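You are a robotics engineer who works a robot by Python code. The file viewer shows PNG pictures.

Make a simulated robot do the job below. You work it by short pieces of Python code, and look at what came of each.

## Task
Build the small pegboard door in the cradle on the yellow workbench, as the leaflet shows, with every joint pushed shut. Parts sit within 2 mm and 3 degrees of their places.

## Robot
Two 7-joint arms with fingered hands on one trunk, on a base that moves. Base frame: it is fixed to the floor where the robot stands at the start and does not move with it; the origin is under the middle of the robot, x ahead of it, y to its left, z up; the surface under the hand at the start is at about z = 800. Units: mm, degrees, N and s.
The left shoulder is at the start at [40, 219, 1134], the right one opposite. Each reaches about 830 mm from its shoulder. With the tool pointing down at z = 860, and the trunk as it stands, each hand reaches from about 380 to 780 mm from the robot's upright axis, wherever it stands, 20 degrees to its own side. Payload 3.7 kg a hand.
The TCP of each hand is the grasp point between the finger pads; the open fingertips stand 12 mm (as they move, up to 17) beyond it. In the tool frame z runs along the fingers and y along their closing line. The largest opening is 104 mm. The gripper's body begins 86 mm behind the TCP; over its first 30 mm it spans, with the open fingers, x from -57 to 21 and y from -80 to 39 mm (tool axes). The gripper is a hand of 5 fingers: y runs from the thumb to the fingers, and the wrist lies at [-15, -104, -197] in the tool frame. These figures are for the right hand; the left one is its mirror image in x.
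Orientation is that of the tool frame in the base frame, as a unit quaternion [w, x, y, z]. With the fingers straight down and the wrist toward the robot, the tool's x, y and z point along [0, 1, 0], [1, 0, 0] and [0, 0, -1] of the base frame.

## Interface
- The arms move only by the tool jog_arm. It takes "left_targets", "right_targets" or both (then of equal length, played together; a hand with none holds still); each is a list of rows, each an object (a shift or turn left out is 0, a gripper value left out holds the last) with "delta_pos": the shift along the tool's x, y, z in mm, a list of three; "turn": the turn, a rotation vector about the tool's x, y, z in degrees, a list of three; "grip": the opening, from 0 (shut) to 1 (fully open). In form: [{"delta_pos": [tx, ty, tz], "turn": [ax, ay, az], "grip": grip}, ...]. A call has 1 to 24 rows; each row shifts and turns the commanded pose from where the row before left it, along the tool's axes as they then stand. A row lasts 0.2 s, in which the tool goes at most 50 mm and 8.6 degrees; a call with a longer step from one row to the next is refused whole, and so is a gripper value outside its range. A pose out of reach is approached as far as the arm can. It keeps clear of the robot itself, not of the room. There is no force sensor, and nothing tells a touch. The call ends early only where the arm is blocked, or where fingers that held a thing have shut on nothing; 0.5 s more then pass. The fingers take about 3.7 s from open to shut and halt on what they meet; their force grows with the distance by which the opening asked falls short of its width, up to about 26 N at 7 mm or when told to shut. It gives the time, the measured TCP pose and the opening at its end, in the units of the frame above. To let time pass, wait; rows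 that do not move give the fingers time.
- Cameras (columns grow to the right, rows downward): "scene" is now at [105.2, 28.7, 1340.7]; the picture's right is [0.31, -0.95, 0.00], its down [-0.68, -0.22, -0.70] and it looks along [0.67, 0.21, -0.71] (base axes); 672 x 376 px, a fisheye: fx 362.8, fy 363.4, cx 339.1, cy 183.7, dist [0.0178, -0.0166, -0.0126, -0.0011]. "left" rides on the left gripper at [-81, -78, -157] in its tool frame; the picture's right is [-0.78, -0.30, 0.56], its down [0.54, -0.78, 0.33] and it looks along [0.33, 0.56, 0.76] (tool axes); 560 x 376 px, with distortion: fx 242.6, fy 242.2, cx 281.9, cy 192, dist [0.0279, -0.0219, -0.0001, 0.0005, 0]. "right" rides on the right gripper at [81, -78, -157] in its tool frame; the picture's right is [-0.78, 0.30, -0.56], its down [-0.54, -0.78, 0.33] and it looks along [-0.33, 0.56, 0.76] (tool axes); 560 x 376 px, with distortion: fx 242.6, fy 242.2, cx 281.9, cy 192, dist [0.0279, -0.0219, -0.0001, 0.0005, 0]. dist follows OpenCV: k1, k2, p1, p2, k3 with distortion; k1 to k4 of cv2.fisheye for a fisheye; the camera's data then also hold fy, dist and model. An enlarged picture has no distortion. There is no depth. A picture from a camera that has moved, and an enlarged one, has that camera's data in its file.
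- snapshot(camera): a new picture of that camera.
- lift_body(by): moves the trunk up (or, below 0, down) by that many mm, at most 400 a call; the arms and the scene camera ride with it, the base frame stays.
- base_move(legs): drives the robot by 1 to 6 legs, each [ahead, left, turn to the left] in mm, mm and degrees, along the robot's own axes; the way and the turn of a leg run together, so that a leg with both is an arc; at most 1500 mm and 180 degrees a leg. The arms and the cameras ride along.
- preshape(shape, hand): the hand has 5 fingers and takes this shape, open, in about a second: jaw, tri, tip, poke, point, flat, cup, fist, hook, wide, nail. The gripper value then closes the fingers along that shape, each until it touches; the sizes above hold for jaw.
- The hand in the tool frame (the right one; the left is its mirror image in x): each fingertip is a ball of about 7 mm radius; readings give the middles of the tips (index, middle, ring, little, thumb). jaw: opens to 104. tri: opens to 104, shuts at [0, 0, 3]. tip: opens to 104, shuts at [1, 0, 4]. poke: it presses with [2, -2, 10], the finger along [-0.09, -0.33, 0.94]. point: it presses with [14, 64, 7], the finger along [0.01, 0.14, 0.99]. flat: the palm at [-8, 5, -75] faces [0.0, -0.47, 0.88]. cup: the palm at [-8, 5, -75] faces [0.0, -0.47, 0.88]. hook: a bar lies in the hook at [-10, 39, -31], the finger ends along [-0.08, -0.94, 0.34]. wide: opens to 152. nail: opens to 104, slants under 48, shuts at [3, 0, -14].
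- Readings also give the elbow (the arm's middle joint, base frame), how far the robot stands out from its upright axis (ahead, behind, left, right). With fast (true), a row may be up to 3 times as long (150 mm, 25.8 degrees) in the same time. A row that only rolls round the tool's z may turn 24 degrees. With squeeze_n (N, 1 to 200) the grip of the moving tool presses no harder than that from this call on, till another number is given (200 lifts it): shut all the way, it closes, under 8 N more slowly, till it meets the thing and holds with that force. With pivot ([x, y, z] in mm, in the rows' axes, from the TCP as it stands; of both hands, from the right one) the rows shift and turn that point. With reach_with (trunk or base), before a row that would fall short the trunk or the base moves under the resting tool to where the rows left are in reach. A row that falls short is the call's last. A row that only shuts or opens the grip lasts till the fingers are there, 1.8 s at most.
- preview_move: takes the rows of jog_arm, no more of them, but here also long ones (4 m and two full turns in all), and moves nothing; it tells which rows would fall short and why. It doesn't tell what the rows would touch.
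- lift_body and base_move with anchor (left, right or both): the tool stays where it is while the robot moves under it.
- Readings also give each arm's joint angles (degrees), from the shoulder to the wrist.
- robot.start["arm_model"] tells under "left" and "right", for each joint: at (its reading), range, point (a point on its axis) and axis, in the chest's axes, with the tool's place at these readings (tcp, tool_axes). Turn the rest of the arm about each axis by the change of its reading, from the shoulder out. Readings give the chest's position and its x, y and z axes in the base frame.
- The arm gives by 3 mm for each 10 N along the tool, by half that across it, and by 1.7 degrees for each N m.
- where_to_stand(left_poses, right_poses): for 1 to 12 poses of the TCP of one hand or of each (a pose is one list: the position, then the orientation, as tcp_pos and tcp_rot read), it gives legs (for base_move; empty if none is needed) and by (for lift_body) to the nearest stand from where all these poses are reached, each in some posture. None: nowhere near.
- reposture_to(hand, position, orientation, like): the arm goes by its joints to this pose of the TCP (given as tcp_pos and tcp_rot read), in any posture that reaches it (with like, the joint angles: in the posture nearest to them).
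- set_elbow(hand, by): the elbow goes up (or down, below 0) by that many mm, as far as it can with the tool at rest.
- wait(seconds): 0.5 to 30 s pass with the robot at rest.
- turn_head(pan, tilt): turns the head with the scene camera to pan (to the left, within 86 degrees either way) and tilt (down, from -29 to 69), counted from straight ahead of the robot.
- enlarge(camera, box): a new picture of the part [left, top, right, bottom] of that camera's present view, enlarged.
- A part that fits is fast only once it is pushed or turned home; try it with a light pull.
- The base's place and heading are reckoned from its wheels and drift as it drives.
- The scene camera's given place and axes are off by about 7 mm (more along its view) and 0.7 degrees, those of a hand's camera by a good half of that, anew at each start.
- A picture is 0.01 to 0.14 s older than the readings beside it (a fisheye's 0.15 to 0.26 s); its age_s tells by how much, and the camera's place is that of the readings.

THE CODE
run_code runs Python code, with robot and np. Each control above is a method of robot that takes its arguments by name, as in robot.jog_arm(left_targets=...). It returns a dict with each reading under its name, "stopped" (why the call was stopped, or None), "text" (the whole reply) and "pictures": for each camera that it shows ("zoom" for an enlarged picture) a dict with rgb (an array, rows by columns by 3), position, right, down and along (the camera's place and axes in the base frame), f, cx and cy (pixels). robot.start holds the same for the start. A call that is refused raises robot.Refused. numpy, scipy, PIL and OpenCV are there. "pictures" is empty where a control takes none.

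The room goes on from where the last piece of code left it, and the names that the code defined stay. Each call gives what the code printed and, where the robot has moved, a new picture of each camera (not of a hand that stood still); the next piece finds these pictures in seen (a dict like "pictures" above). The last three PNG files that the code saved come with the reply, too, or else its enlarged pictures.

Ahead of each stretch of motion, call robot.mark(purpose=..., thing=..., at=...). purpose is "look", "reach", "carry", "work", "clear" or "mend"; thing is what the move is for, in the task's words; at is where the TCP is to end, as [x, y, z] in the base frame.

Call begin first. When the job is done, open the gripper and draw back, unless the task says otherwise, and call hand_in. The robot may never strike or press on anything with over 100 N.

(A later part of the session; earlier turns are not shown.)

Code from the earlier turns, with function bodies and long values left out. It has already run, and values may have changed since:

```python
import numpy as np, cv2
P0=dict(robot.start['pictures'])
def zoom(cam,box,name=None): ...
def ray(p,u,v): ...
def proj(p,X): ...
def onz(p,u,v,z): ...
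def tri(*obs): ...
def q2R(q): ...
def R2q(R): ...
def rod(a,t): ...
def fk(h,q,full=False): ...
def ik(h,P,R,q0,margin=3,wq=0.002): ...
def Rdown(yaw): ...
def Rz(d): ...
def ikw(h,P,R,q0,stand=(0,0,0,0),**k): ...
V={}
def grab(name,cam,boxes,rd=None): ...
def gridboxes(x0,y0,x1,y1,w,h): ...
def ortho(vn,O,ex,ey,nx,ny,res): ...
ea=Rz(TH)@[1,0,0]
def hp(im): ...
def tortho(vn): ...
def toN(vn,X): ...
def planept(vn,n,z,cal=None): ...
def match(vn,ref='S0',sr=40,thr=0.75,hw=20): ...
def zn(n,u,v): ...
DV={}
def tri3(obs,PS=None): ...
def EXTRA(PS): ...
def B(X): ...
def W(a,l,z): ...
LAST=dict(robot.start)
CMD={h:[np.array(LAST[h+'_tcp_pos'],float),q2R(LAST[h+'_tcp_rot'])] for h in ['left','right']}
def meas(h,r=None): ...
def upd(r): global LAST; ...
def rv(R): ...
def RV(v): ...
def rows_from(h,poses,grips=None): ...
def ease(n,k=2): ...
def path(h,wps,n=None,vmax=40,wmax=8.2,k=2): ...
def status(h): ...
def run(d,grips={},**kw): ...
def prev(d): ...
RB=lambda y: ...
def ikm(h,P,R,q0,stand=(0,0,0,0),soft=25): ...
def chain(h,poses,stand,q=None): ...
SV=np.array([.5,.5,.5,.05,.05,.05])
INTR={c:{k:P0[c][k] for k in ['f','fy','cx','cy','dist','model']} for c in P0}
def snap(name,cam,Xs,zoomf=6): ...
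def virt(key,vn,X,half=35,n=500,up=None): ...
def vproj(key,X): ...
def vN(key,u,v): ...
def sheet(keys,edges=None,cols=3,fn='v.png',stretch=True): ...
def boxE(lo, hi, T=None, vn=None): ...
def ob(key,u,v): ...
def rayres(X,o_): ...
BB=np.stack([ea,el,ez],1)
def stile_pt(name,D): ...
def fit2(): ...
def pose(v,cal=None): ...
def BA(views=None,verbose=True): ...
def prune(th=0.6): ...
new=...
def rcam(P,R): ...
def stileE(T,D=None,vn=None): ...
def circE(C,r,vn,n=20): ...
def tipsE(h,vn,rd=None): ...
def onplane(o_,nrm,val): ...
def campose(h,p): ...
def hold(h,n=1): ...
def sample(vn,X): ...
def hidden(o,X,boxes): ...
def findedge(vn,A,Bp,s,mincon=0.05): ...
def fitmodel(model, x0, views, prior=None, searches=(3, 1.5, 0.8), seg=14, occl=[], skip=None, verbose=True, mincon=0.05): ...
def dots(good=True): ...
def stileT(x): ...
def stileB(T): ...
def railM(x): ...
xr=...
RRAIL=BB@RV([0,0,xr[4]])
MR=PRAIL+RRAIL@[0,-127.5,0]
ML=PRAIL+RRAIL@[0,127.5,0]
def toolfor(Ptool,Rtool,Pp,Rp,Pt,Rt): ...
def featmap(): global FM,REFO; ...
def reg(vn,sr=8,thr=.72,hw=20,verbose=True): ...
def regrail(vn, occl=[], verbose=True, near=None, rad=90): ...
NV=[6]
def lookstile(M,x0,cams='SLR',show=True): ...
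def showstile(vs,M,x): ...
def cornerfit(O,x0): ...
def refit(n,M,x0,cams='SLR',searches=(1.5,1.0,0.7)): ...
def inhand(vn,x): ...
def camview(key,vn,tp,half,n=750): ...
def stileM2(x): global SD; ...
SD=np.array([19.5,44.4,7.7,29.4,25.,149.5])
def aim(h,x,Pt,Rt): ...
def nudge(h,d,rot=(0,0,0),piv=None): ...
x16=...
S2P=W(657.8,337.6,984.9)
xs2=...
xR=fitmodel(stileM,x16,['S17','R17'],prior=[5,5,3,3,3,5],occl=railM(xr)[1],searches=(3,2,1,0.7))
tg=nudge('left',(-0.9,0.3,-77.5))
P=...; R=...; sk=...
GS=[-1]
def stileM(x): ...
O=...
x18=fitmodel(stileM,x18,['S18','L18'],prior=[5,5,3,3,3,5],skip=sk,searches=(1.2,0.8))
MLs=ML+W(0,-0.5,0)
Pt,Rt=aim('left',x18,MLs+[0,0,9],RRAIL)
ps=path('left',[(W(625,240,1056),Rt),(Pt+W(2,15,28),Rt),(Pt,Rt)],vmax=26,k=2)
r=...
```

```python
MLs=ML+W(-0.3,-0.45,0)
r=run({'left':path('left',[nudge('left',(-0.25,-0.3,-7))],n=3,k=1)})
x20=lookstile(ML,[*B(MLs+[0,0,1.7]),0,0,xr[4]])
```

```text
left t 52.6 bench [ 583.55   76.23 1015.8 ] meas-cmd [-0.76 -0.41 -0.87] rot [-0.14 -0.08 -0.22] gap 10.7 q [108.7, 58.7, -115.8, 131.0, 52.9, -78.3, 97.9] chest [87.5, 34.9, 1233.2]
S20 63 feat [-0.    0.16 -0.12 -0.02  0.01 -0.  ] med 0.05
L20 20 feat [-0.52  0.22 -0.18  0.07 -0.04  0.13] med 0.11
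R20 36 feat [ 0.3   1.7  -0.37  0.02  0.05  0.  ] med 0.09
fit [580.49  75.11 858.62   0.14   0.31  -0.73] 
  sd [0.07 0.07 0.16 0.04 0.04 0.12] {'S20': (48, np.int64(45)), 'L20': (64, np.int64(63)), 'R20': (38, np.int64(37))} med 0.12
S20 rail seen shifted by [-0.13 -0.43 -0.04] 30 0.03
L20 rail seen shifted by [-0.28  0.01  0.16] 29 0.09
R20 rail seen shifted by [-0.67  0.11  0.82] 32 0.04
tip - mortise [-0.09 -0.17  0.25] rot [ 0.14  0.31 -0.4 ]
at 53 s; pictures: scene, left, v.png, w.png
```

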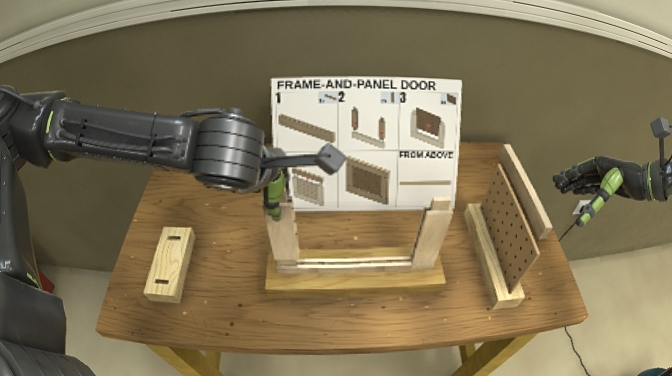

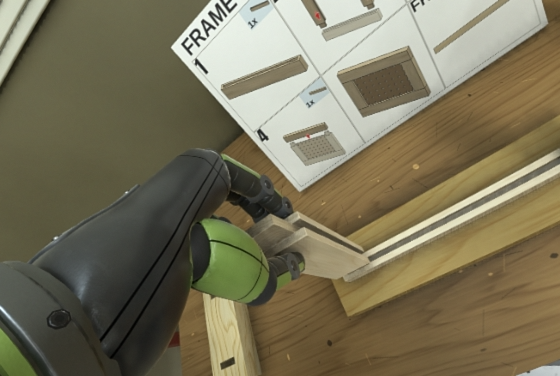

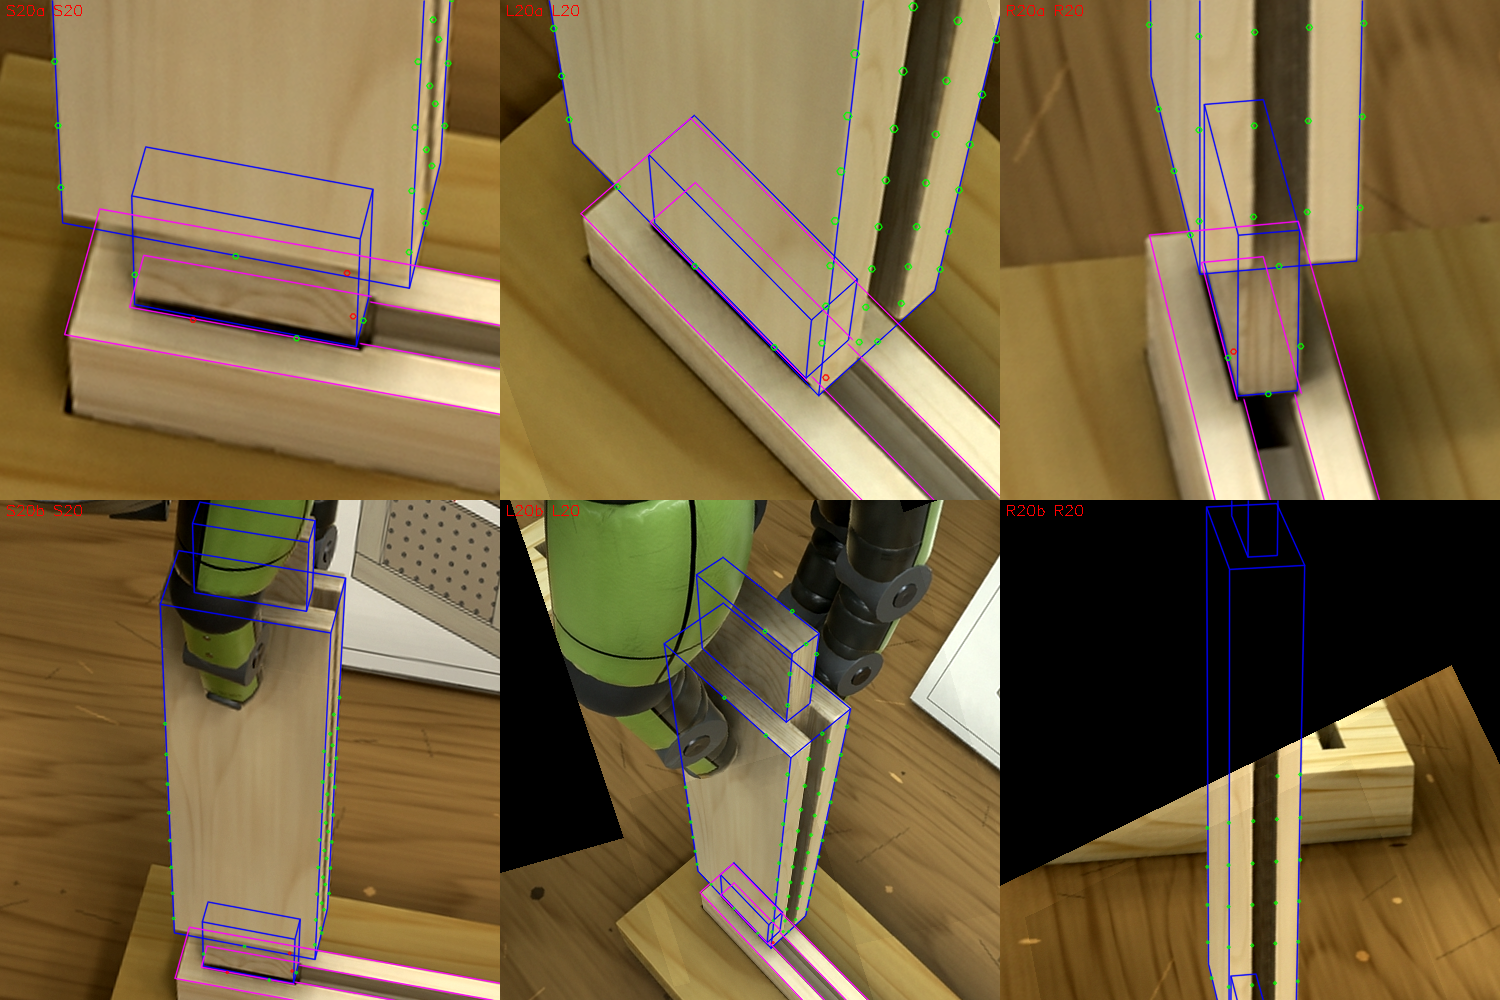

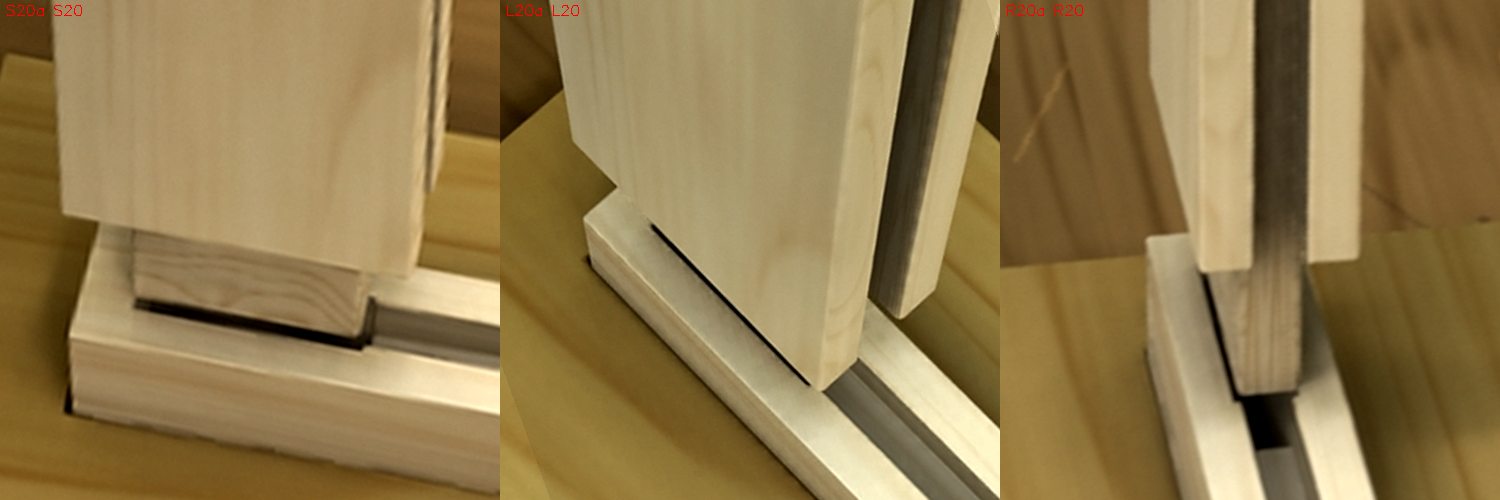

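```python
xr[0]-=0.2;xr[1]-=0.45
PRAIL=W(*xr[:3]);MR=PRAIL+RRAIL@[0,-127.5,0];ML=PRAIL+RRAIL@[0,127.5,0]
def tie(vn,occl,near,rad=90):
    s=regrail(vn,occl,near=near,rad=rad)
    if s is not None: DV[vn]=DV.get(vn,np.zeros(6)).copy();DV[vn][:3]-=V[vn]['R'].T@s
big=[(np.array(a)-1.5,np.array(b)+1.5,T) for a,b,T in stileM(x20)[1]]
for vn in ['S20','L20','R20']: tie(vn,big,ML)
x20=refit(20,ML,x20+[0.3,0,1.3,0,0,0],searches=(0.7,0.6))
xq=refit(20,ML,x20,'SR',searches=(0.6,))
xq=refit(20,ML,x20,'SL',searches=(0.6,))
showstile(['S20','L20','R20'],ML,x20)
```

```text
S20 rail seen shifted by [0.02 0.   0.06] 32 0.03
L20 rail seen shifted by [-0.1   0.    0.19] 29 0.09
R20 rail seen shifted by [-0.45  0.04  0.72] 34 0.04
fit [580.78  75.12 859.8    0.06   0.34  -0.57] 
  sd [0.08 0.07 0.18 0.05 0.05 0.12] {'S20': (49, np.int64(48)), 'L20': (63, np.int64(58)), 'R20': (34, np.int64(28))} med 0.12
tip - mortise [0.39 0.29 1.42] rot [ 0.06  0.34 -0.24]
fit [580.83  74.98 859.84  -0.01   0.37  -0.46] 
  sd [0.13 0.1  0.24 0.07 0.12 0.15] {'S20': (49, np.int64(44)), 'R20': (34, np.int64(34))} med 0.18
tip - mortise [0.44 0.15 1.47] rot [-0.01  0.37 -0.14]
fit [580.39  74.98 860.47   0.09   0.42  -1.1 ] 
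  sd [0.11 0.08 0.22 0.05 0.06 0.15] {'S20': (49, np.int64(48)), 'L20': (63, np.int64(62))} med 0.13
tip - mortise [0.   0.15 2.1 ] rot [ 0.09  0.42 -0.77]
at 53 s; pictures: v.png, w.png
```

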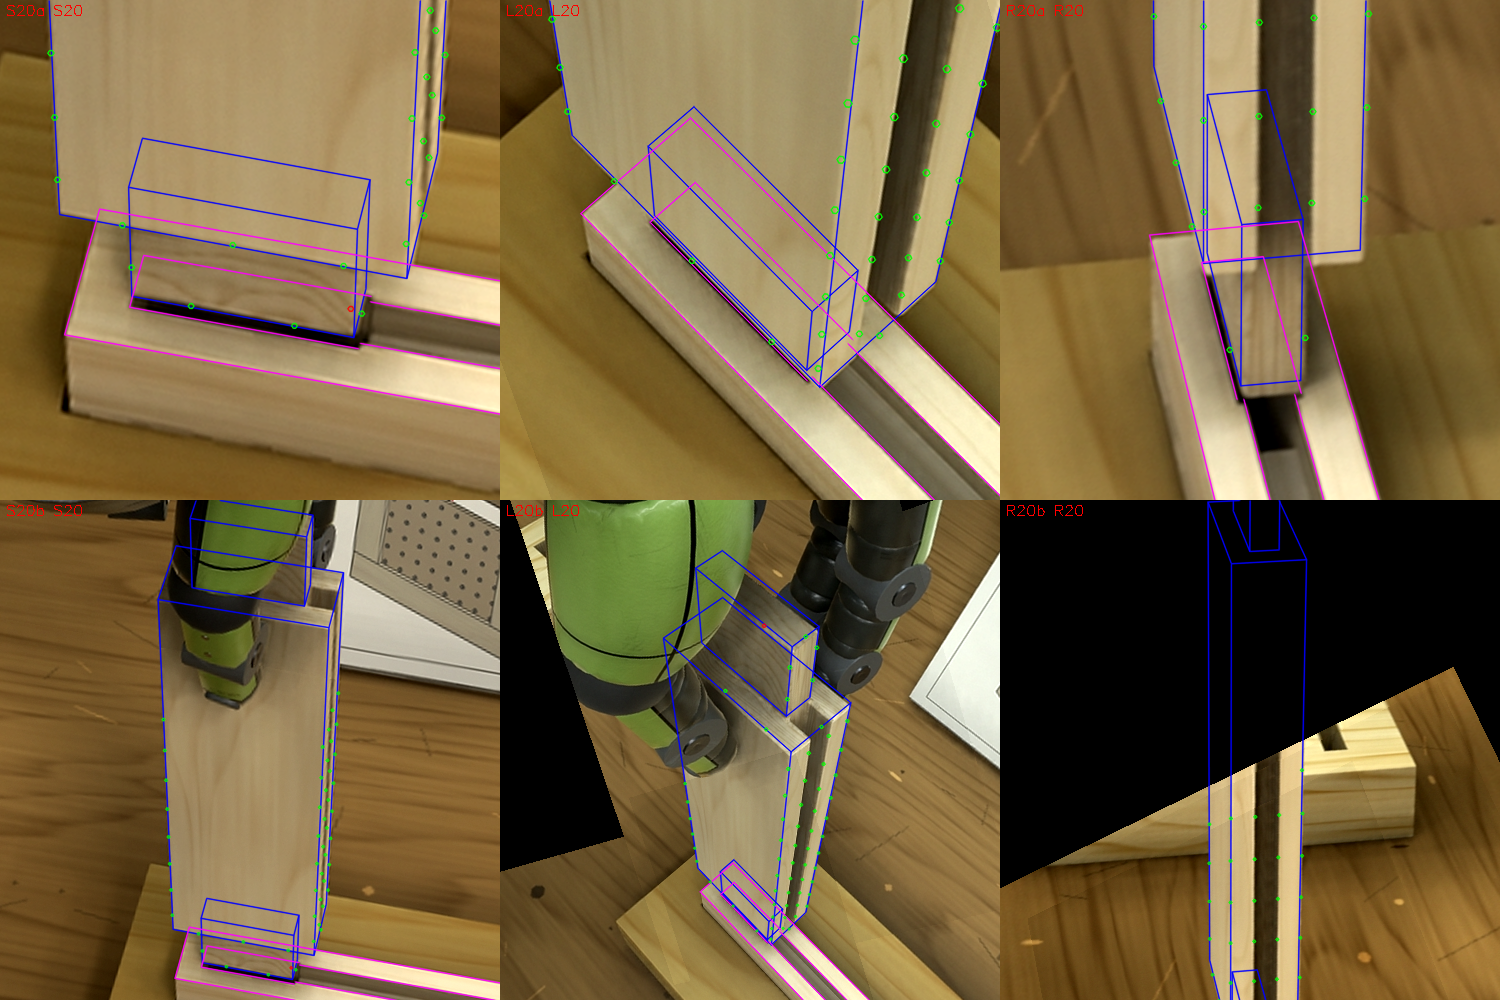

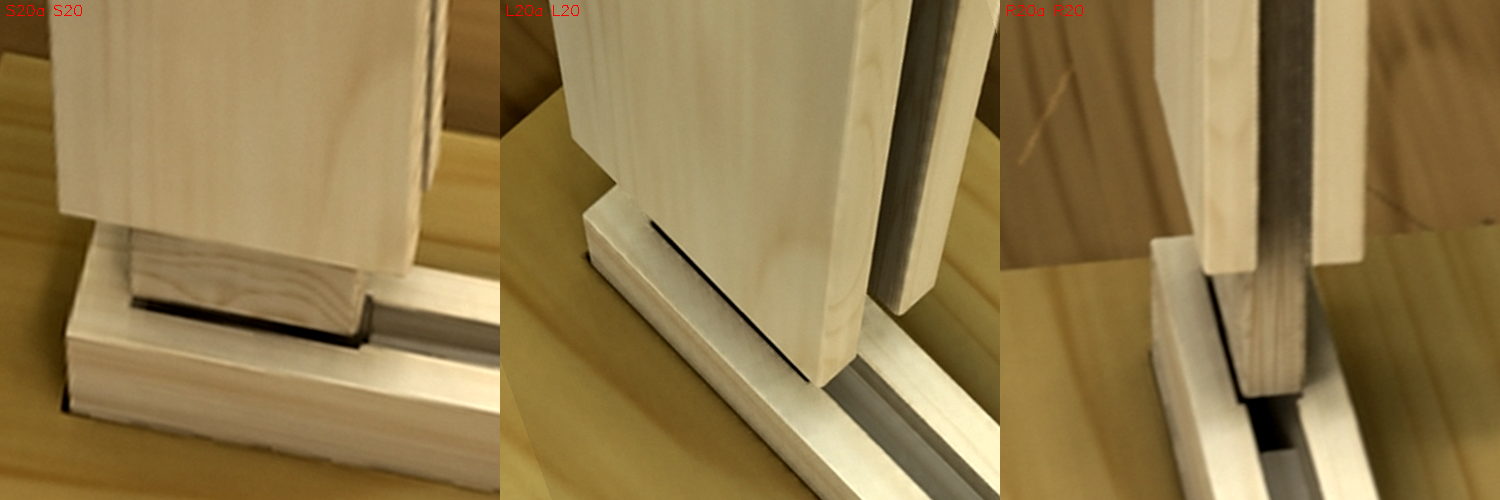

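```python
Pt,Rt=nudge('left',(-0.3,-0.2,-0.5))
robot.mark(purpose='work',thing='press the left stile home',at=[float(x) for x in Pt-[0,0,26]])
r=run({'left':[(Pt-[0,0,d],Rt) for d in (0,1,2.3,4.3,6.5)]})
x21=lookstile(ML,[*B(ML+[0,0,-5]),0.05,0.3,-0.5])
dep=x21[2]-ML[2]
if dep<-3:
    rem=25+dep
    ps=[nudge('left',(-0.6*min(1,d/10),0.1*min(1,d/10),-d)) for d in list(np.linspace(0,rem,6)[1:])+[rem+3,rem+5.5,rem+7.5,rem+9]]
    r=run({'left':ps});print(r['left_fingertips'])
    x22=lookstile(ML,[*B(ML+[0,0,-25]),0,0,-0.3])
```

```text
left t 53.9 bench [ 583.32   75.89 1010.  ] meas-cmd [-0.69 -0.55  0.33] rot [-0.11  0.08 -0.32] gap 10.7 q [107.5, 58.5, -116.2, 130.9, 51.7, -78.0, 98.5] chest [87.6, 34.8, 1233.2]
S21 61 feat [-0.3   0.23  0.1  -0.02  0.01 -0.01] med 0.05
L21 19 feat [-0.04  0.51 -0.72 -0.01 -0.    0.04] med 0.09
R21 35 feat [ 0.17  1.55 -0.39  0.01  0.07  0.  ] med 0.12
fit [580.07  74.99 851.02   0.07   0.54  -0.67] 
  sd [0.08 0.08 0.19 0.05 0.05 0.12] {'S21': (43, np.int64(32)), 'L21': (64, np.int64(64)), 'R21': (37, np.int64(37))} med 0.16
S21 rail seen shifted by [ 0.07 -0.    0.07] 30 0.04
L21 rail seen shifted by [-0.08  0.    0.24] 29 0.11
R21 rail seen shifted by [-0.36  0.02  0.72] 32 0.03
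tip - mortise [-0.32  0.16 -7.36] rot [ 0.07  0.54 -0.34]
left t 56.1 bench [584.06  76.15 990.6 ] meas-cmd [ 0.64 -0.39  7.57] rot [-0.23 -0.55 -0.16] gap 10.7 q [105.5, 57.6, -118.5, 130.2, 47.6, -76.2, 101.0] chest [85.5, 34.3, 1233.7]
[[-9.0, 12.9, 3.8], [9.3, 13.3, 4.2], [25.3, -3.6, -65.8], [37.0, -5.1, -71.0], [-1.0, -15.9, 3.3]]
S22 57 feat [-0.24  0.12  0.3  -0.02  0.02 -0.01] med 0.05
L22 17 feat [-0.25  1.13  0.34  0.02  0.02  0.13] med 0.07
R22 35 feat [ 0.52  1.24 -0.15  0.02  0.04 -0.02] med 0.08
fit [579.98  74.21 833.58   0.27   0.81  -0.31] 
  sd [0.08 0.08 0.17 0.05 0.05 0.12] {'S22': (43, np.int64(40)), 'L22': (64, np.int64(64)), 'R22': (44, np.int64(36))} med 0.14
S22 rail seen shifted by [ 0.11 -0.   -0.06] 24 0.05
L22 rail seen shifted by [ 0.42 -0.03 -0.17] 24 0.05
R22 rail seen shifted by [-0.    0.    0.16] 24 0.03
tip - mortise [ -0.4   -0.62 -24.8 ] rot [0.27 0.81 0.02]
at 56 s; pictures: scene, left, v.png, w.png
```

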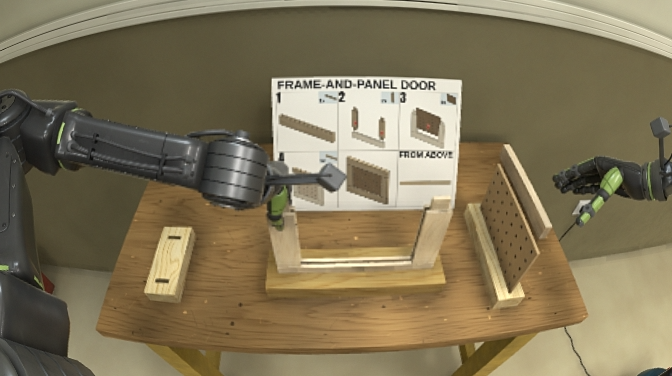

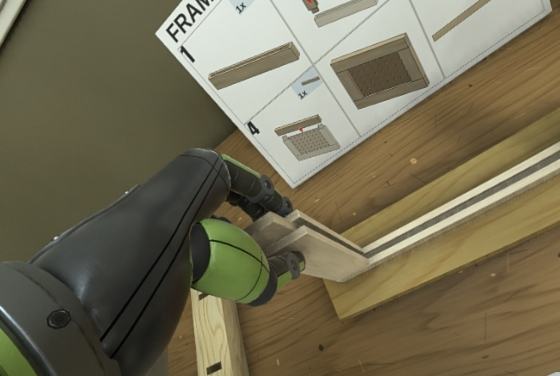

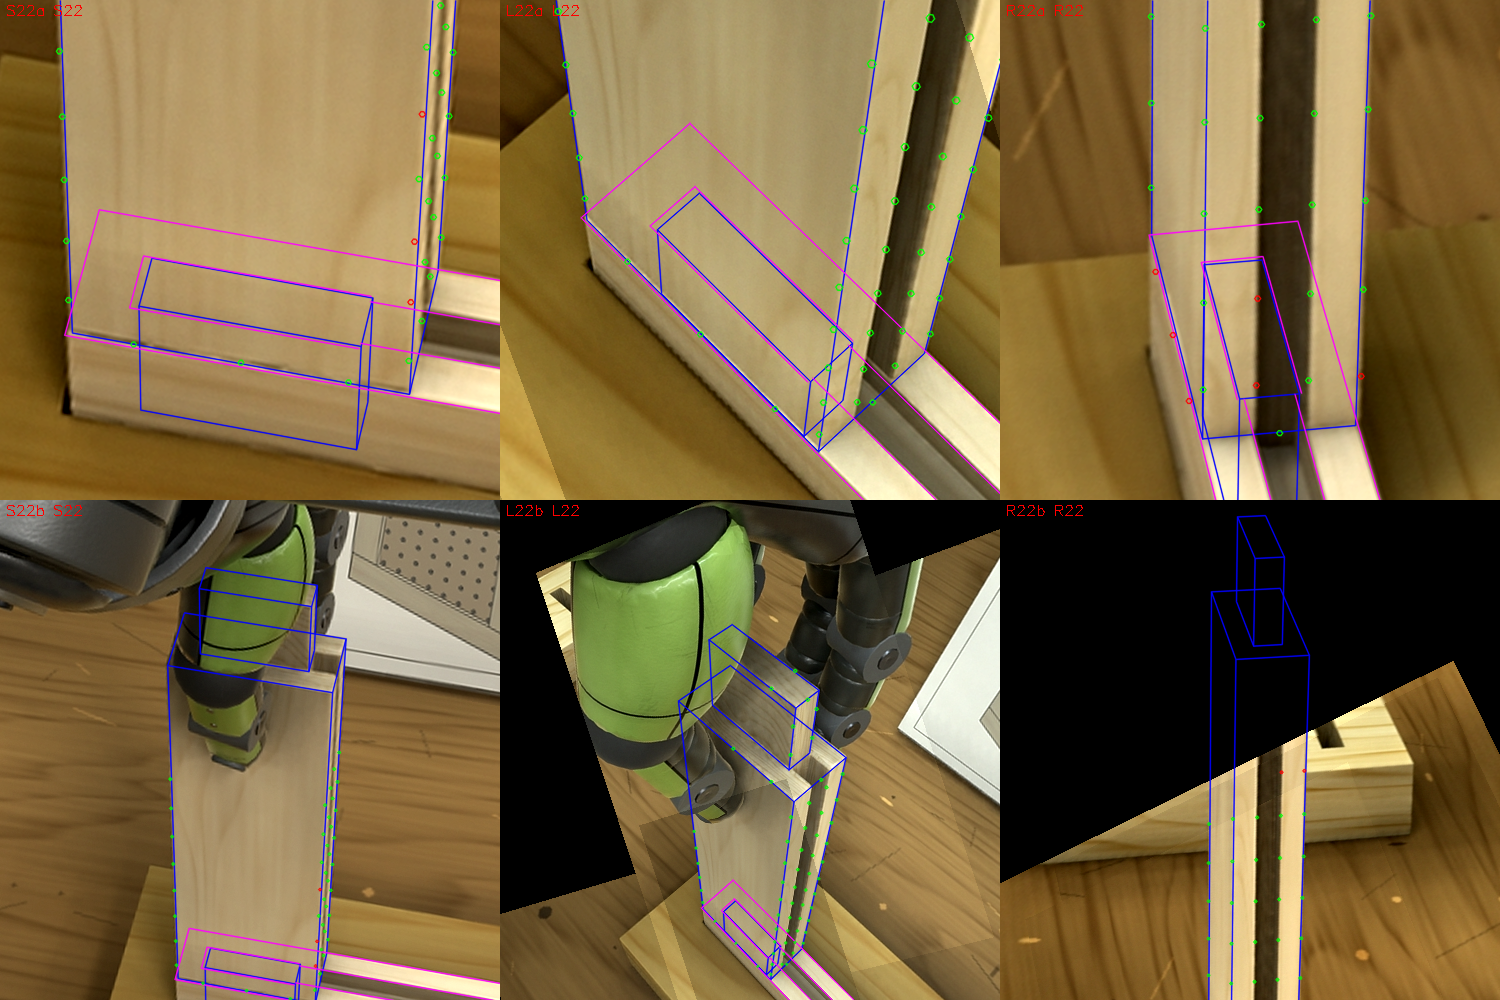

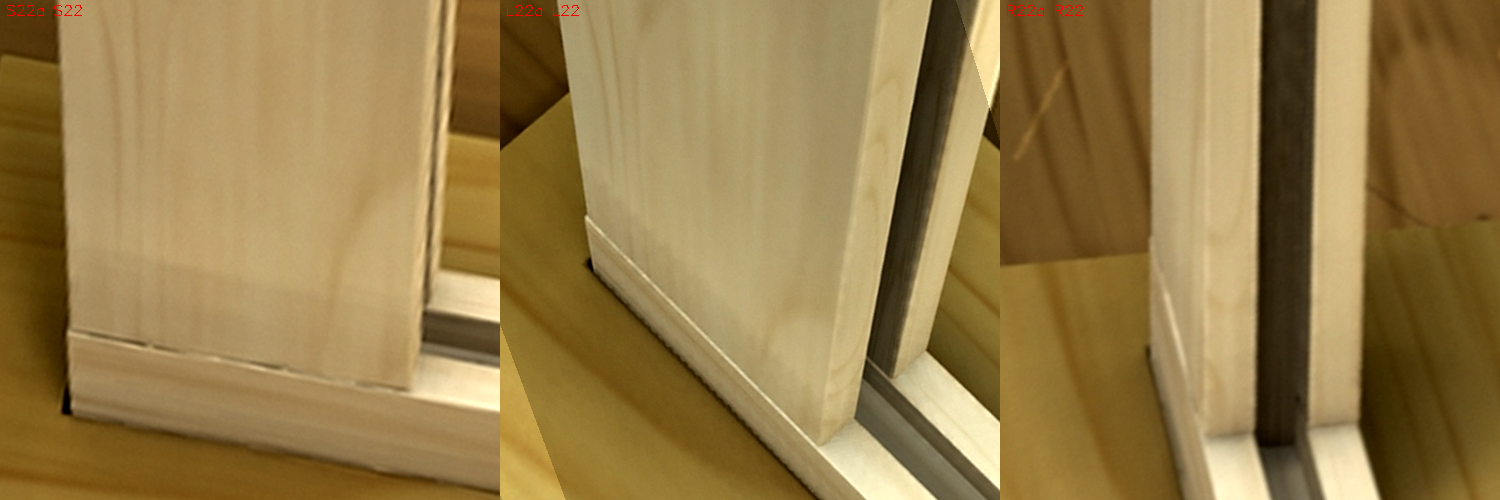

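```python
p=P0['scene']
for n,(u,v,z) in {'legR foot':(463,364,0),'legL foot':(218,370,0),'legR top':(520,285,740),'cord1':(560,275,0),'cord2':(590,335,0),'cord3':(612,374,0),'vac':(632,366,200),'vac0':(632,370,0),'vac2':(655,345,200)}.items(): print(n,B(onz(p,u,v,z)))
p=P0['right']
for n,(u,v,z) in {'vac':(335,355,200),'vac0':(328,360,0),'vac2':(355,325,200),'cord':(318,310,0),'base':(60,350,300),'base2':(120,375,300)}.items(): print(n,B(onz(p,u,v,z)))
for k,v in new.items(): print(k,B(tri3(dict(v))[0]))
qR=np.array(LAST['right_joint angles']);qL=np.array(LAST['left_joint angles'])
pp=[(W(610,-352,1030),RB(-50)),(W(610,-352,1030),RB(-90)),(W(610,-352,955),RB(-90))]
pl=[(W(600,-200,1100),RB(-45)),(W(580,-53,1200),RB(0)),(W(580,-53,995),RB(0))]
pt=[(W(700,-300,1050),RB(-45)),(W(798,-511,900),RB(-90)),(W(798,-511,828),RB(-90))]
ph=[(W(580,75,1050),RB(0)),(W(600,170,1080),RB(-45)),(W(620,200,1060),RB(-90))]
for a,l,th,up in [(97,4,0,100),(150,-200,20,100),(200,-200,20,100),(150,-200,40,100),(150,-250,50,100),(180,-200,45,100),(200,-150,45,100),(200,-100,35,100),(150,-200,40,0),(180,-150,20,0)]:
    s=W(a,l,0);st=(s[0],s[1],th,up)
    print((a,l,th,up),chain('right',pp+pl+pt,st,qR)[0],chain('left',ph,st,qL)[0])
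```

```text
legR foot [ 447.57 -494.66    0.  ]
legL foot [463.23 429.04   0.  ]
legR top [ 400.19 -382.42  740.  ]
cord1 [  778.34 -1078.09     0.  ]
cord2 [  449.66 -1125.1      0.  ]
cord3 [  234.57 -1185.5      0.  ]
vac [  211.59 -1128.86   200.  ]
vac0 [  210.61 -1317.95     0.  ]
vac2 [  251.5  -1308.12   200.  ]
vac [  167.21 -1090.81   200.  ]
vac0 [  100.56 -1228.91     0.  ]
vac2 [  290.59 -1255.94   200.  ]
cord [  357.08 -1170.77     0.  ]
base [285.19 -15.22 300.  ]
base2 [ 215.81 -167.22  300.  ]
p_tfl [ 722.89 -352.74  973.15]
p_tfr [ 720.85 -357.41  975.1 ]
p_tnl [ 496.04 -347.63  976.75]
p_tnr [ 496.44 -354.78  975.47]
p_slot_nl [ 494.6  -348.97  840.89]
p_slot_nr [ 494.6  -355.34  840.63]
p_slot_fl [ 727.49 -353.96  832.23]
tr_tfl [ 950.46 -503.02  841.73]
tr_tfr [ 941.84 -516.24  849.36]
tr_tnl [ 647.09 -501.74  843.92]
tr_tnr [ 646.73 -520.56  844.55]
tr_bnl [ 644.07 -499.43  803.13]
tr_bfl [ 928.32 -486.03  818.6 ]
(97, 4, 0, 100) [(23, 6), (22, 6), (27, 3), (32, 6), (27, 2), (26, 2), (31, 2), (-109, 4), (-125, 4)] [(12, 4), (23, 4), (39, 5)]
(150, -200, 20, 100) [(22, 6), (20, 6), (21, 6), (24, 2), (16, 2), (16, 2), (23, 6), (4, 4), (-13, 4)] [(14, 4), (41, 3), (27, 6)]
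(200, -200, 20, 100) [(20, 4), (21, 6), (22, 3), (23, 2), (16, 2), (14, 2), (23, 6), (27, 3), (26, 3)] [(4, 4), (32, 3), (30, 6)]
(150, -200, 40, 100) [(13, 4), (15, 6), (18, 6), (23, 6), (31, 6), (25, 3), (23, 6), (24, 3), (25, 3)] [(31, 4), (49, 6), (20, 6)]
(150, -250, 50, 100) [(10, 4), (13, 6), (17, 6), (21, 6), (29, 6), (24, 3), (19, 6), (24, 3), (24, 3)] [(42, 3), (41, 6), (-32, 4)]
(180, -200, 45, 100) [(4, 4), (12, 6), (16, 6), (21, 4), (29, 6), (24, 3), (19, 6), (24, 3), (24, 3)] [(28, 4), (49, 6), (21, 6)]
(200, -150, 45, 100) [(-4, 4), (8, 6), (13, 6), (11, 4), (25, 4), (16, 4), (16, 6), (24, 3), (24, 3)] [(22, 4), (48, 4), (24, 6)]
(200, -100, 35, 100) [(2, 4), (11, 6), (14, 6), (12, 4), (24, 4), (15, 4), (21, 6), (24, 3), (24, 3)] [(14, 4), (33, 4), (34, 6)]
(150, -200, 40, 0) [(15, 6), (10, 6), (14, 6), (21, 6), (25, 1), (27, 3), (20, 6), (21, 6), (24, 3)] [(35, 4), (37, 6), (8, 6)]
(180, -150, 20, 0) [(22, 6), (17, 6), (19, 6), (23, 6), (24, 2), (22, 2), (24, 6), (24, 3), (24, 3)] [(11, 4), (37, 4), (23, 6)]
at 56 s; pictures: none, as the robot has not moved
```

```python
CAML=np.array([-81,-78,-157.]);CRL=RV([-38.65,-38.5,-143.57])
def lcam(P,R):
    Rc=R@CRL;return dict(INTR['left'],position=P+R@CAML,right=Rc[:,0],down=Rc[:,1],along=Rc[:,2])
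st=(86,34,0,100)
for cam in [(470,290,1210),(490,300,1190)]:
  for yaw in (-45,-60,-75):
    R=RB(yaw);P=W(*cam)-R@CAML
    print(cam,yaw,B(P),proj(lcam(P,R),[ML+[0,0,150],ML+[0,0,230],MR+[0,0,150],MR+[0,0,230],ML,MR]).round().tolist(),chain('left',[(P,R)],st,qL)[0],chain('left',[(P,R)],(*W(150,-200,0)[:2],40,100),qL)[0])
```

```text
(470, 290, 1210) -45 [ 582.43  292.12 1053.  ] [[379.0, 48.0], [353.0, -30.0], [431.0, -113.0], [407.0, -163.0], [404.0, 125.0], [444.0, -9.0]] [(29, 4)] [(34, 5)]
(470, 290, 1210) -60 [ 579.15  262.95 1053.  ] [[325.0, 83.0], [288.0, 24.0], [339.0, -54.0], [314.0, -118.0], [364.0, 145.0], [368.0, 30.0]] [(31, 3)] [(33, 5)]
(470, 290, 1210) -75 [ 568.43  235.62 1053.  ] [[284.0, 120.0], [240.0, 75.0], [272.0, 6.0], [239.0, -43.0], [332.0, 169.0], [312.0, 70.0]] [(31, 3)] [(27, 6)]
(490, 300, 1190) -45 [ 602.43  302.12 1033.  ] [[398.0, 18.0], [374.0, -79.0], [444.0, -137.0], [397.0, -128.0], [419.0, 111.0], [459.0, -29.0]] [(31, 3)] [(40, 6)]
(490, 300, 1190) -60 [ 599.15  272.95 1033.  ] [[335.0, 56.0], [297.0, -18.0], [347.0, -82.0], [321.0, -149.0], [373.0, 130.0], [376.0, 12.0]] [(29, 3)] [(31, 6)]
(490, 300, 1190) -75 [ 588.43  245.62 1033.  ] [[288.0, 96.0], [241.0, 40.0], [274.0, -17.0], [240.0, -72.0], [338.0, 154.0], [316.0, 54.0]] [(31, 3)] [(25, 6)]
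at 56 s; pictures: none, as the robot has not moved
```

```python
RL=RB(-55)@RV([-32,0,0]);PL=W(480,310,1190)-RL@CAML
print(B(PL),proj(lcam(PL,RL),[ML+[0,0,150],ML+[0,0,230],MR+[0,0,150],MR+[0,0,230],MR+[0,0,340],ML,MR]).round().tolist(),chain('left',[(PL,RL)],st,qL)[0],chain('left',[(PL,RL)],(*W(150,-200,0)[:2],40,100),qL)[0])
prev({'left':[nudge('left',(0,0,85)),(PL,RL)]})
PP=W(608.5,-353,1015);RP=RB(-90.9)
psR=path('right',[(W(590,-370,1065),RV(ea*15)@RB(-65)),(PP,RP)]);print(len(psR));prev({'right':psR})
low=[min((p+r@np.array(t))[2] for t in [[-50,65,-12],[-35,67,8],[13,67,10],[0,-68,10],[-58,0,-86]]) for p,r in psR];print(np.round(low))
```

```text
[ 632.01  234.12 1098.19] [[435.0, 171.0], [402.0, 111.0], [460.0, 68.0], [440.0, 22.0], [407.0, -53.0], [483.0, 254.0], [491.0, 139.0]] [(35, 4)] [(26, 3)]
every row is in reach
left fingertips at the last pose, as now bent (base frame): [[517.0, 423.0, 1102.0], [527.0, 438.0, 1102.0], [494.0, 480.0, 1152.0], [498.0, 492.0, 1156.0], [501.0, 444.0, 1087.0]]
13
every row is in reach
right fingertips at the last pose, as now bent (base frame): [[716.0, -175.0, 1014.0], [700.0, -181.0, 1013.0], [684.0, -187.0, 1017.0], [669.0, -190.0, 1036.0], [671.0, -66.0, 1015.0]]
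[1011. 1013. 1017. 1021. 1024. 1028. 1032. 1037. 1038. 1032. 1019. 1010. 1005.]
at 56 s; pictures: scene
```

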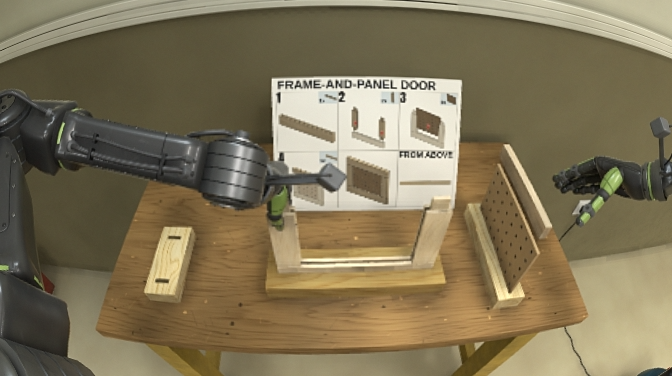

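```python
robot.mark(purpose='clear',thing='left stile',at=[float(x) for x in PL])
p0=nudge('left',(-0.8,0.4,4));p1=nudge('left',(-1.4,0.6,7))
r=run({'left':[p0,p1,p1]},{'left':[None,0.3,0.33]});print(r['left_fingertips'])
ps=path('left',[nudge('left',(0,0,45)),nudge('left',(0,4,85)),(PL,RL)],vmax=28,k=2)
r=run({'left':ps},{'left':[min(0.5,0.33+0.04*i) for i in range(len(ps))]})
robot.mark(purpose='reach',thing='pegboard panel',at=[float(x) for x in PP])
r=upd(robot.preshape(shape='tri',hand='right'))
Pm,Rm=meas('right');CMD['right']=[Pm,Rm]
psR=path('right',[(W(590,-370,1065),RV(ea*15)@RB(-65)),(PP,RP)])
r=run({'right':psR},{'right':list(np.linspace(1,0.38,len(psR)+1)[1:])});print(r['right_fingertips'])
```

```text
left t 57.7 bench [581.29  77.6  989.6 ] meas-cmd [-0.73  0.45 -0.43] rot [-0.14 -0.08 -0.16] gap 34.2 q [105.7, 57.9, -118.3, 130.8, 48.2, -76.7, 100.8] chest [88.4, 35.4, 1233.9]
[[-8.3, 24.1, 3.8], [9.0, 24.9, 4.6], [25.2, -6.6, -55.6], [36.4, -7.3, -63.0], [0.5, -24.9, 2.8]]
left t 61.4 bench [ 631.52  233.13 1096.6 ] meas-cmd [-0.49 -1.   -1.59] rot [-0.19  0.01 -0.23] gap 50.2 q [124.6, 107.0, -120.2, 109.1, 129.4, -40.4, -51.6] chest [86.2, 36.6, 1233.0]
right t 65.4 bench [ 608.91 -352.55 1016.  ] meas-cmd [0.41 0.45 1.  ] rot [-0.06 -0.34  0.46] gap 37.8 q [87.7, 13.8, -89.4, 63.6, -125.2, 106.5, -64.4] chest [87.4, 39.3, 1231.8]
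[[7.9, 24.7, 3.9], [-9.8, 25.0, 2.2], [-24.7, -6.7, -56.6], [-35.9, -7.8, -62.6], [-0.3, -25.5, 3.5]]
at 65 s; pictures: scene, right, left
```

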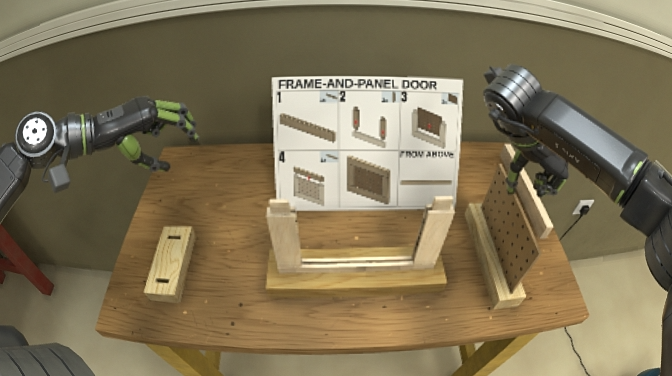

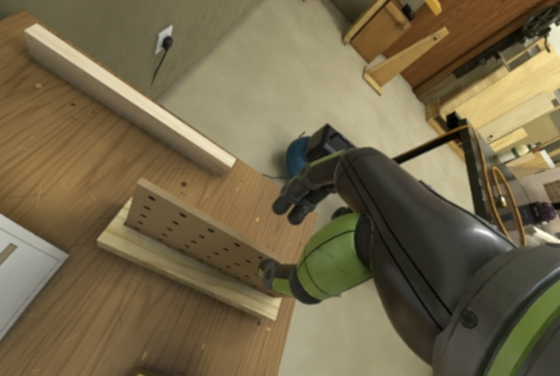

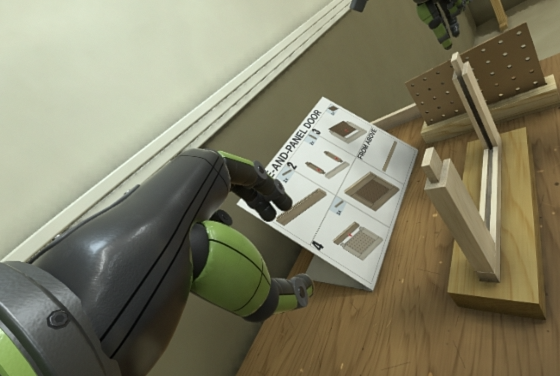

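```python
grab('S23','scene',gridboxes(200,140,590,330,135,135),dict(LAST));reg('S23')
snap('S23','scene',[ML+[0,0,150],MR+[0,0,150],W(720,-355,975),W(496,-351,975)],6)
grab('L23','left',gridboxes(270,0,560,376,160,108),dict(LAST));reg('L23')
snap('L23','left',[ML+[0,0,155],MR+[0,0,155]],6)
grab('R23','right',gridboxes(0,10,340,376,160,108),dict(LAST));V['R23']['sv']=SV*3;reg('R23',sr=14)
def boxM(x,dims):  # centre of the top face, rotation, dims=(a,l,h)
    T=(W(*x[:3]),BB@RV(x[3:6]));b=([-dims[0]/2,-dims[1]/2,-dims[2]],[dims[0]/2,dims[1]/2,0],T);return boxE(*b),[b]
xp0=fitmodel(lambda x:boxM(x,[x[6],x[7],165]),[608.8,-353.2,975.5,0,0,-1,225,6],['S23','L23','R23','R3','R1','S2'],prior=[5,5,5,2,2,2,3,1],skip=lambda vn,X:X[2]<842,searches=(3,2,1,0.7))
xt0=fitmodel(lambda x:boxM(x,x[6:9]),[797,-511.5,844,0,0,-0.3,300,20,42],['S23','R23','R3','R1','S2'],prior=[5,5,5,1,1,2,.3,.3,3],searches=(3,2,1,0.7),occl=boxM(xp0,[225,6,165])[1])
def fitstiles(vs,xL,xR,occl=[],searches=(2,1,0.7),zmin=859):
    GS[0]=-1;xL=fitmodel(stileM,xL,vs,prior=[1,1,.5,1,1,1.5],occl=railM(xr)[1]+occl,searches=searches,skip=lambda vn,X:X[2]<zmin)
    GS[0]=1;xR=fitmodel(stileM,xR,vs,prior=[1,1,.5,1,1,1.5],occl=railM(xr)[1]+occl+stileB(stileT(xL)),searches=searches,skip=lambda vn,X:X[2]<zmin)
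    print('shoulder centres',B(stileT(xL)[0]),B(stileT(xR)[0]));return xL,xR
xL,xR=fitstiles(['S23','L23'],np.r_[580.2,74.3,833.5,0,0,-0.3],xR)
P,R=meas('right');print(R.T@(V['R23']['o']-P))
virt('a','R23',P-[0,0,15],60);virt('b','L23',P-[0,0,15],60);virt('c','S23',P-[0,0,15],60)
virt('d','L23',ML+[0,0,155],35);virt('e','L23',MR+[0,0,155],35);virt('f','R23',W(*xt0[:3]),150)
sheet('abcdef',[(lambda vn:tipsE('right',vn),(255,0,0)),(lambda vn:boxE(*boxM(xp0,[*xp0[6:8],165])[1][0],vn)+boxE(*boxM(xt0,xt0[6:9])[1][0],vn)+stileE(stileT(xL),SD,vn)+stileE(stileT(xR),SD,vn),(0,0,255))])
```

```text
S23 106 feat [-0.6   0.43  0.26 -0.01  0.03 -0.02] med 0.07
L23 44 feat [ 0.29  0.44 -0.2  -0.02 -0.02 -0.01] med 0.05
R23 16 feat [ 2.15  1.37  1.08 -0.08  0.12 -0.02] med 0.06
fit [ 608.14 -352.38  976.09   -0.04   -0.05   -0.3   223.53    6.15] 
  sd [0.04 0.03 0.03 0.03 0.02 0.02 0.07 0.04] {'S23': (58, np.int64(55)), 'L23': (61, np.int64(61)), 'R23': (38, np.int64(35)), 'R3': (47, np.int64(43)), 'R1': (50, np.int64(49)), 'S2': (62, np.int64(62))} med 0.07
fit [ 794.85 -508.62  846.87    0.11    0.04    0.05  299.56   20.17   44.26] 
  sd [0.09 0.07 0.09 0.11 0.05 0.04 0.2  0.05 0.12] {'S23': (66, np.int64(64)), 'R23': (69, np.int64(69)), 'R3': (26, np.int64(23)), 'R1': (50, np.int64(46)), 'S2': (74, np.int64(73))} med 0.09
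fit [580.45  74.4  833.43  -0.04  -0.01  -0.27] 
  sd [0.1  0.08 0.11 0.04 0.04 0.11] {'S23': (72, np.int64(68)), 'L23': (49, np.int64(49))} med 0.13
fit [ 578.93 -180.38  833.57   -0.01   -0.01    0.11] 
  sd [0.08 0.1  0.11 0.04 0.04 0.09] {'S23': (72, np.int64(71)), 'L23': (73, np.int64(73))} med 0.13
shoulder centres [ 580.42   74.52 1007.93] [ 578.88 -180.34 1008.07]
[  83.63  -77.72 -159.39]
at 65 s; pictures: v.png
```

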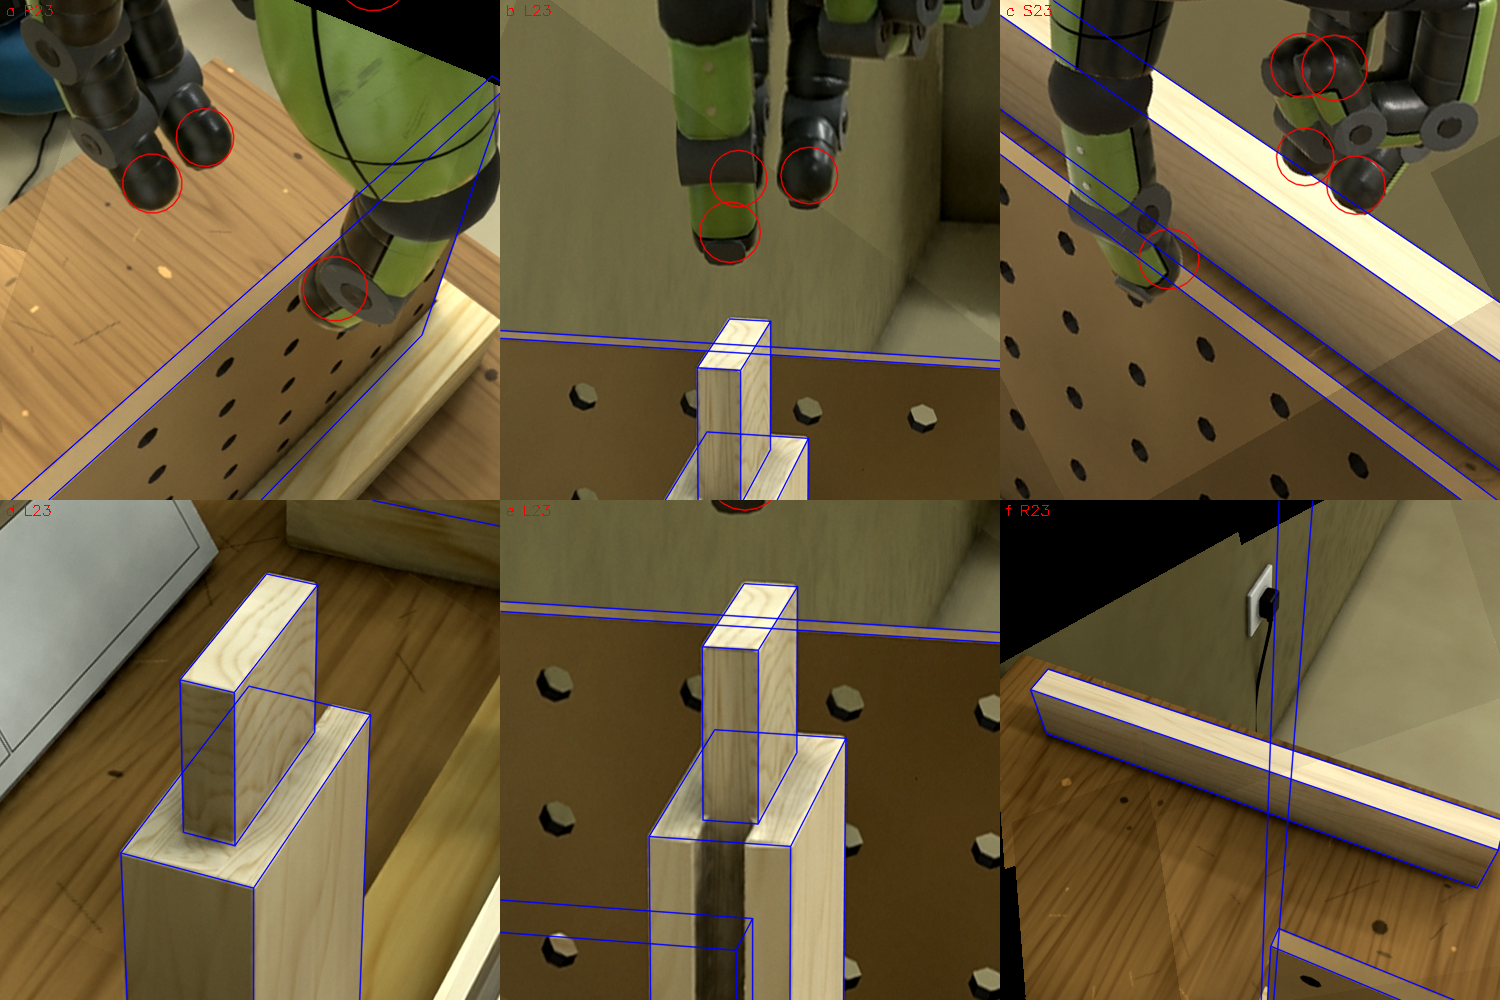

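```python
tg=nudge('right',(-0.8,-0.8,-57.5),(0.05,0.3,0.1))
robot.mark(purpose='reach',thing='pegboard panel',at=[float(x) for x in tg[0]])
ps=path('right',[tg],vmax=18,k=1)
r=run({'right':ps+[tg]},{'right':list(np.linspace(0.38,0.22,len(ps)+1)[1:])+[0.22]});print(r['right_fingertips'])
r=run({'right':hold('right')},{'right':[0]});print(r['right_fingertips'])
P,R=meas('right')
snap('R24','right',[P],3);snap('S24','scene',[P],5);snap('L24','left',[P],4)
virt('a','R24',P,60);virt('b','L24',P,60);virt('c','S24',P,60)
sheet('abc',[(lambda vn:boxE(*boxM(xp0,[*xp0[6:8],165])[1][0],vn),(0,0,255))])
```

```text
right t 67.1 bench [ 608.28 -352.53  958.9 ] meas-cmd [0.58 1.27 1.4 ] rot [-0.11 -0.64  0.47] gap 21.8 q [82.6, 13.2, -91.8, 62.1, -127.3, 101.5, -61.9] chest [87.3, 39.3, 1231.8]
[[7.8, 17.2, 4.4], [-8.4, 18.2, 2.9], [-24.7, -6.7, -56.6], [-36.2, -7.0, -61.9], [-1.3, -16.1, 2.1]]
right t 68.8 bench [ 608.75 -353.87  959.3 ] meas-cmd [ 1.05 -0.07  1.8 ] rot [-0.23 -0.03  0.36] gap 0.1 q [82.7, 12.8, -91.9, 61.2, -127.1, 101.7, -62.6] chest [87.4, 39.2, 1231.8]
[[10.6, 5.5, 4.2], [-10.1, 6.7, 4.2], [-25.3, -7.7, -61.3], [-36.0, -6.7, -66.5], [0.4, -9.1, 2.5]]
at 69 s; pictures: scene, right, v.png
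```

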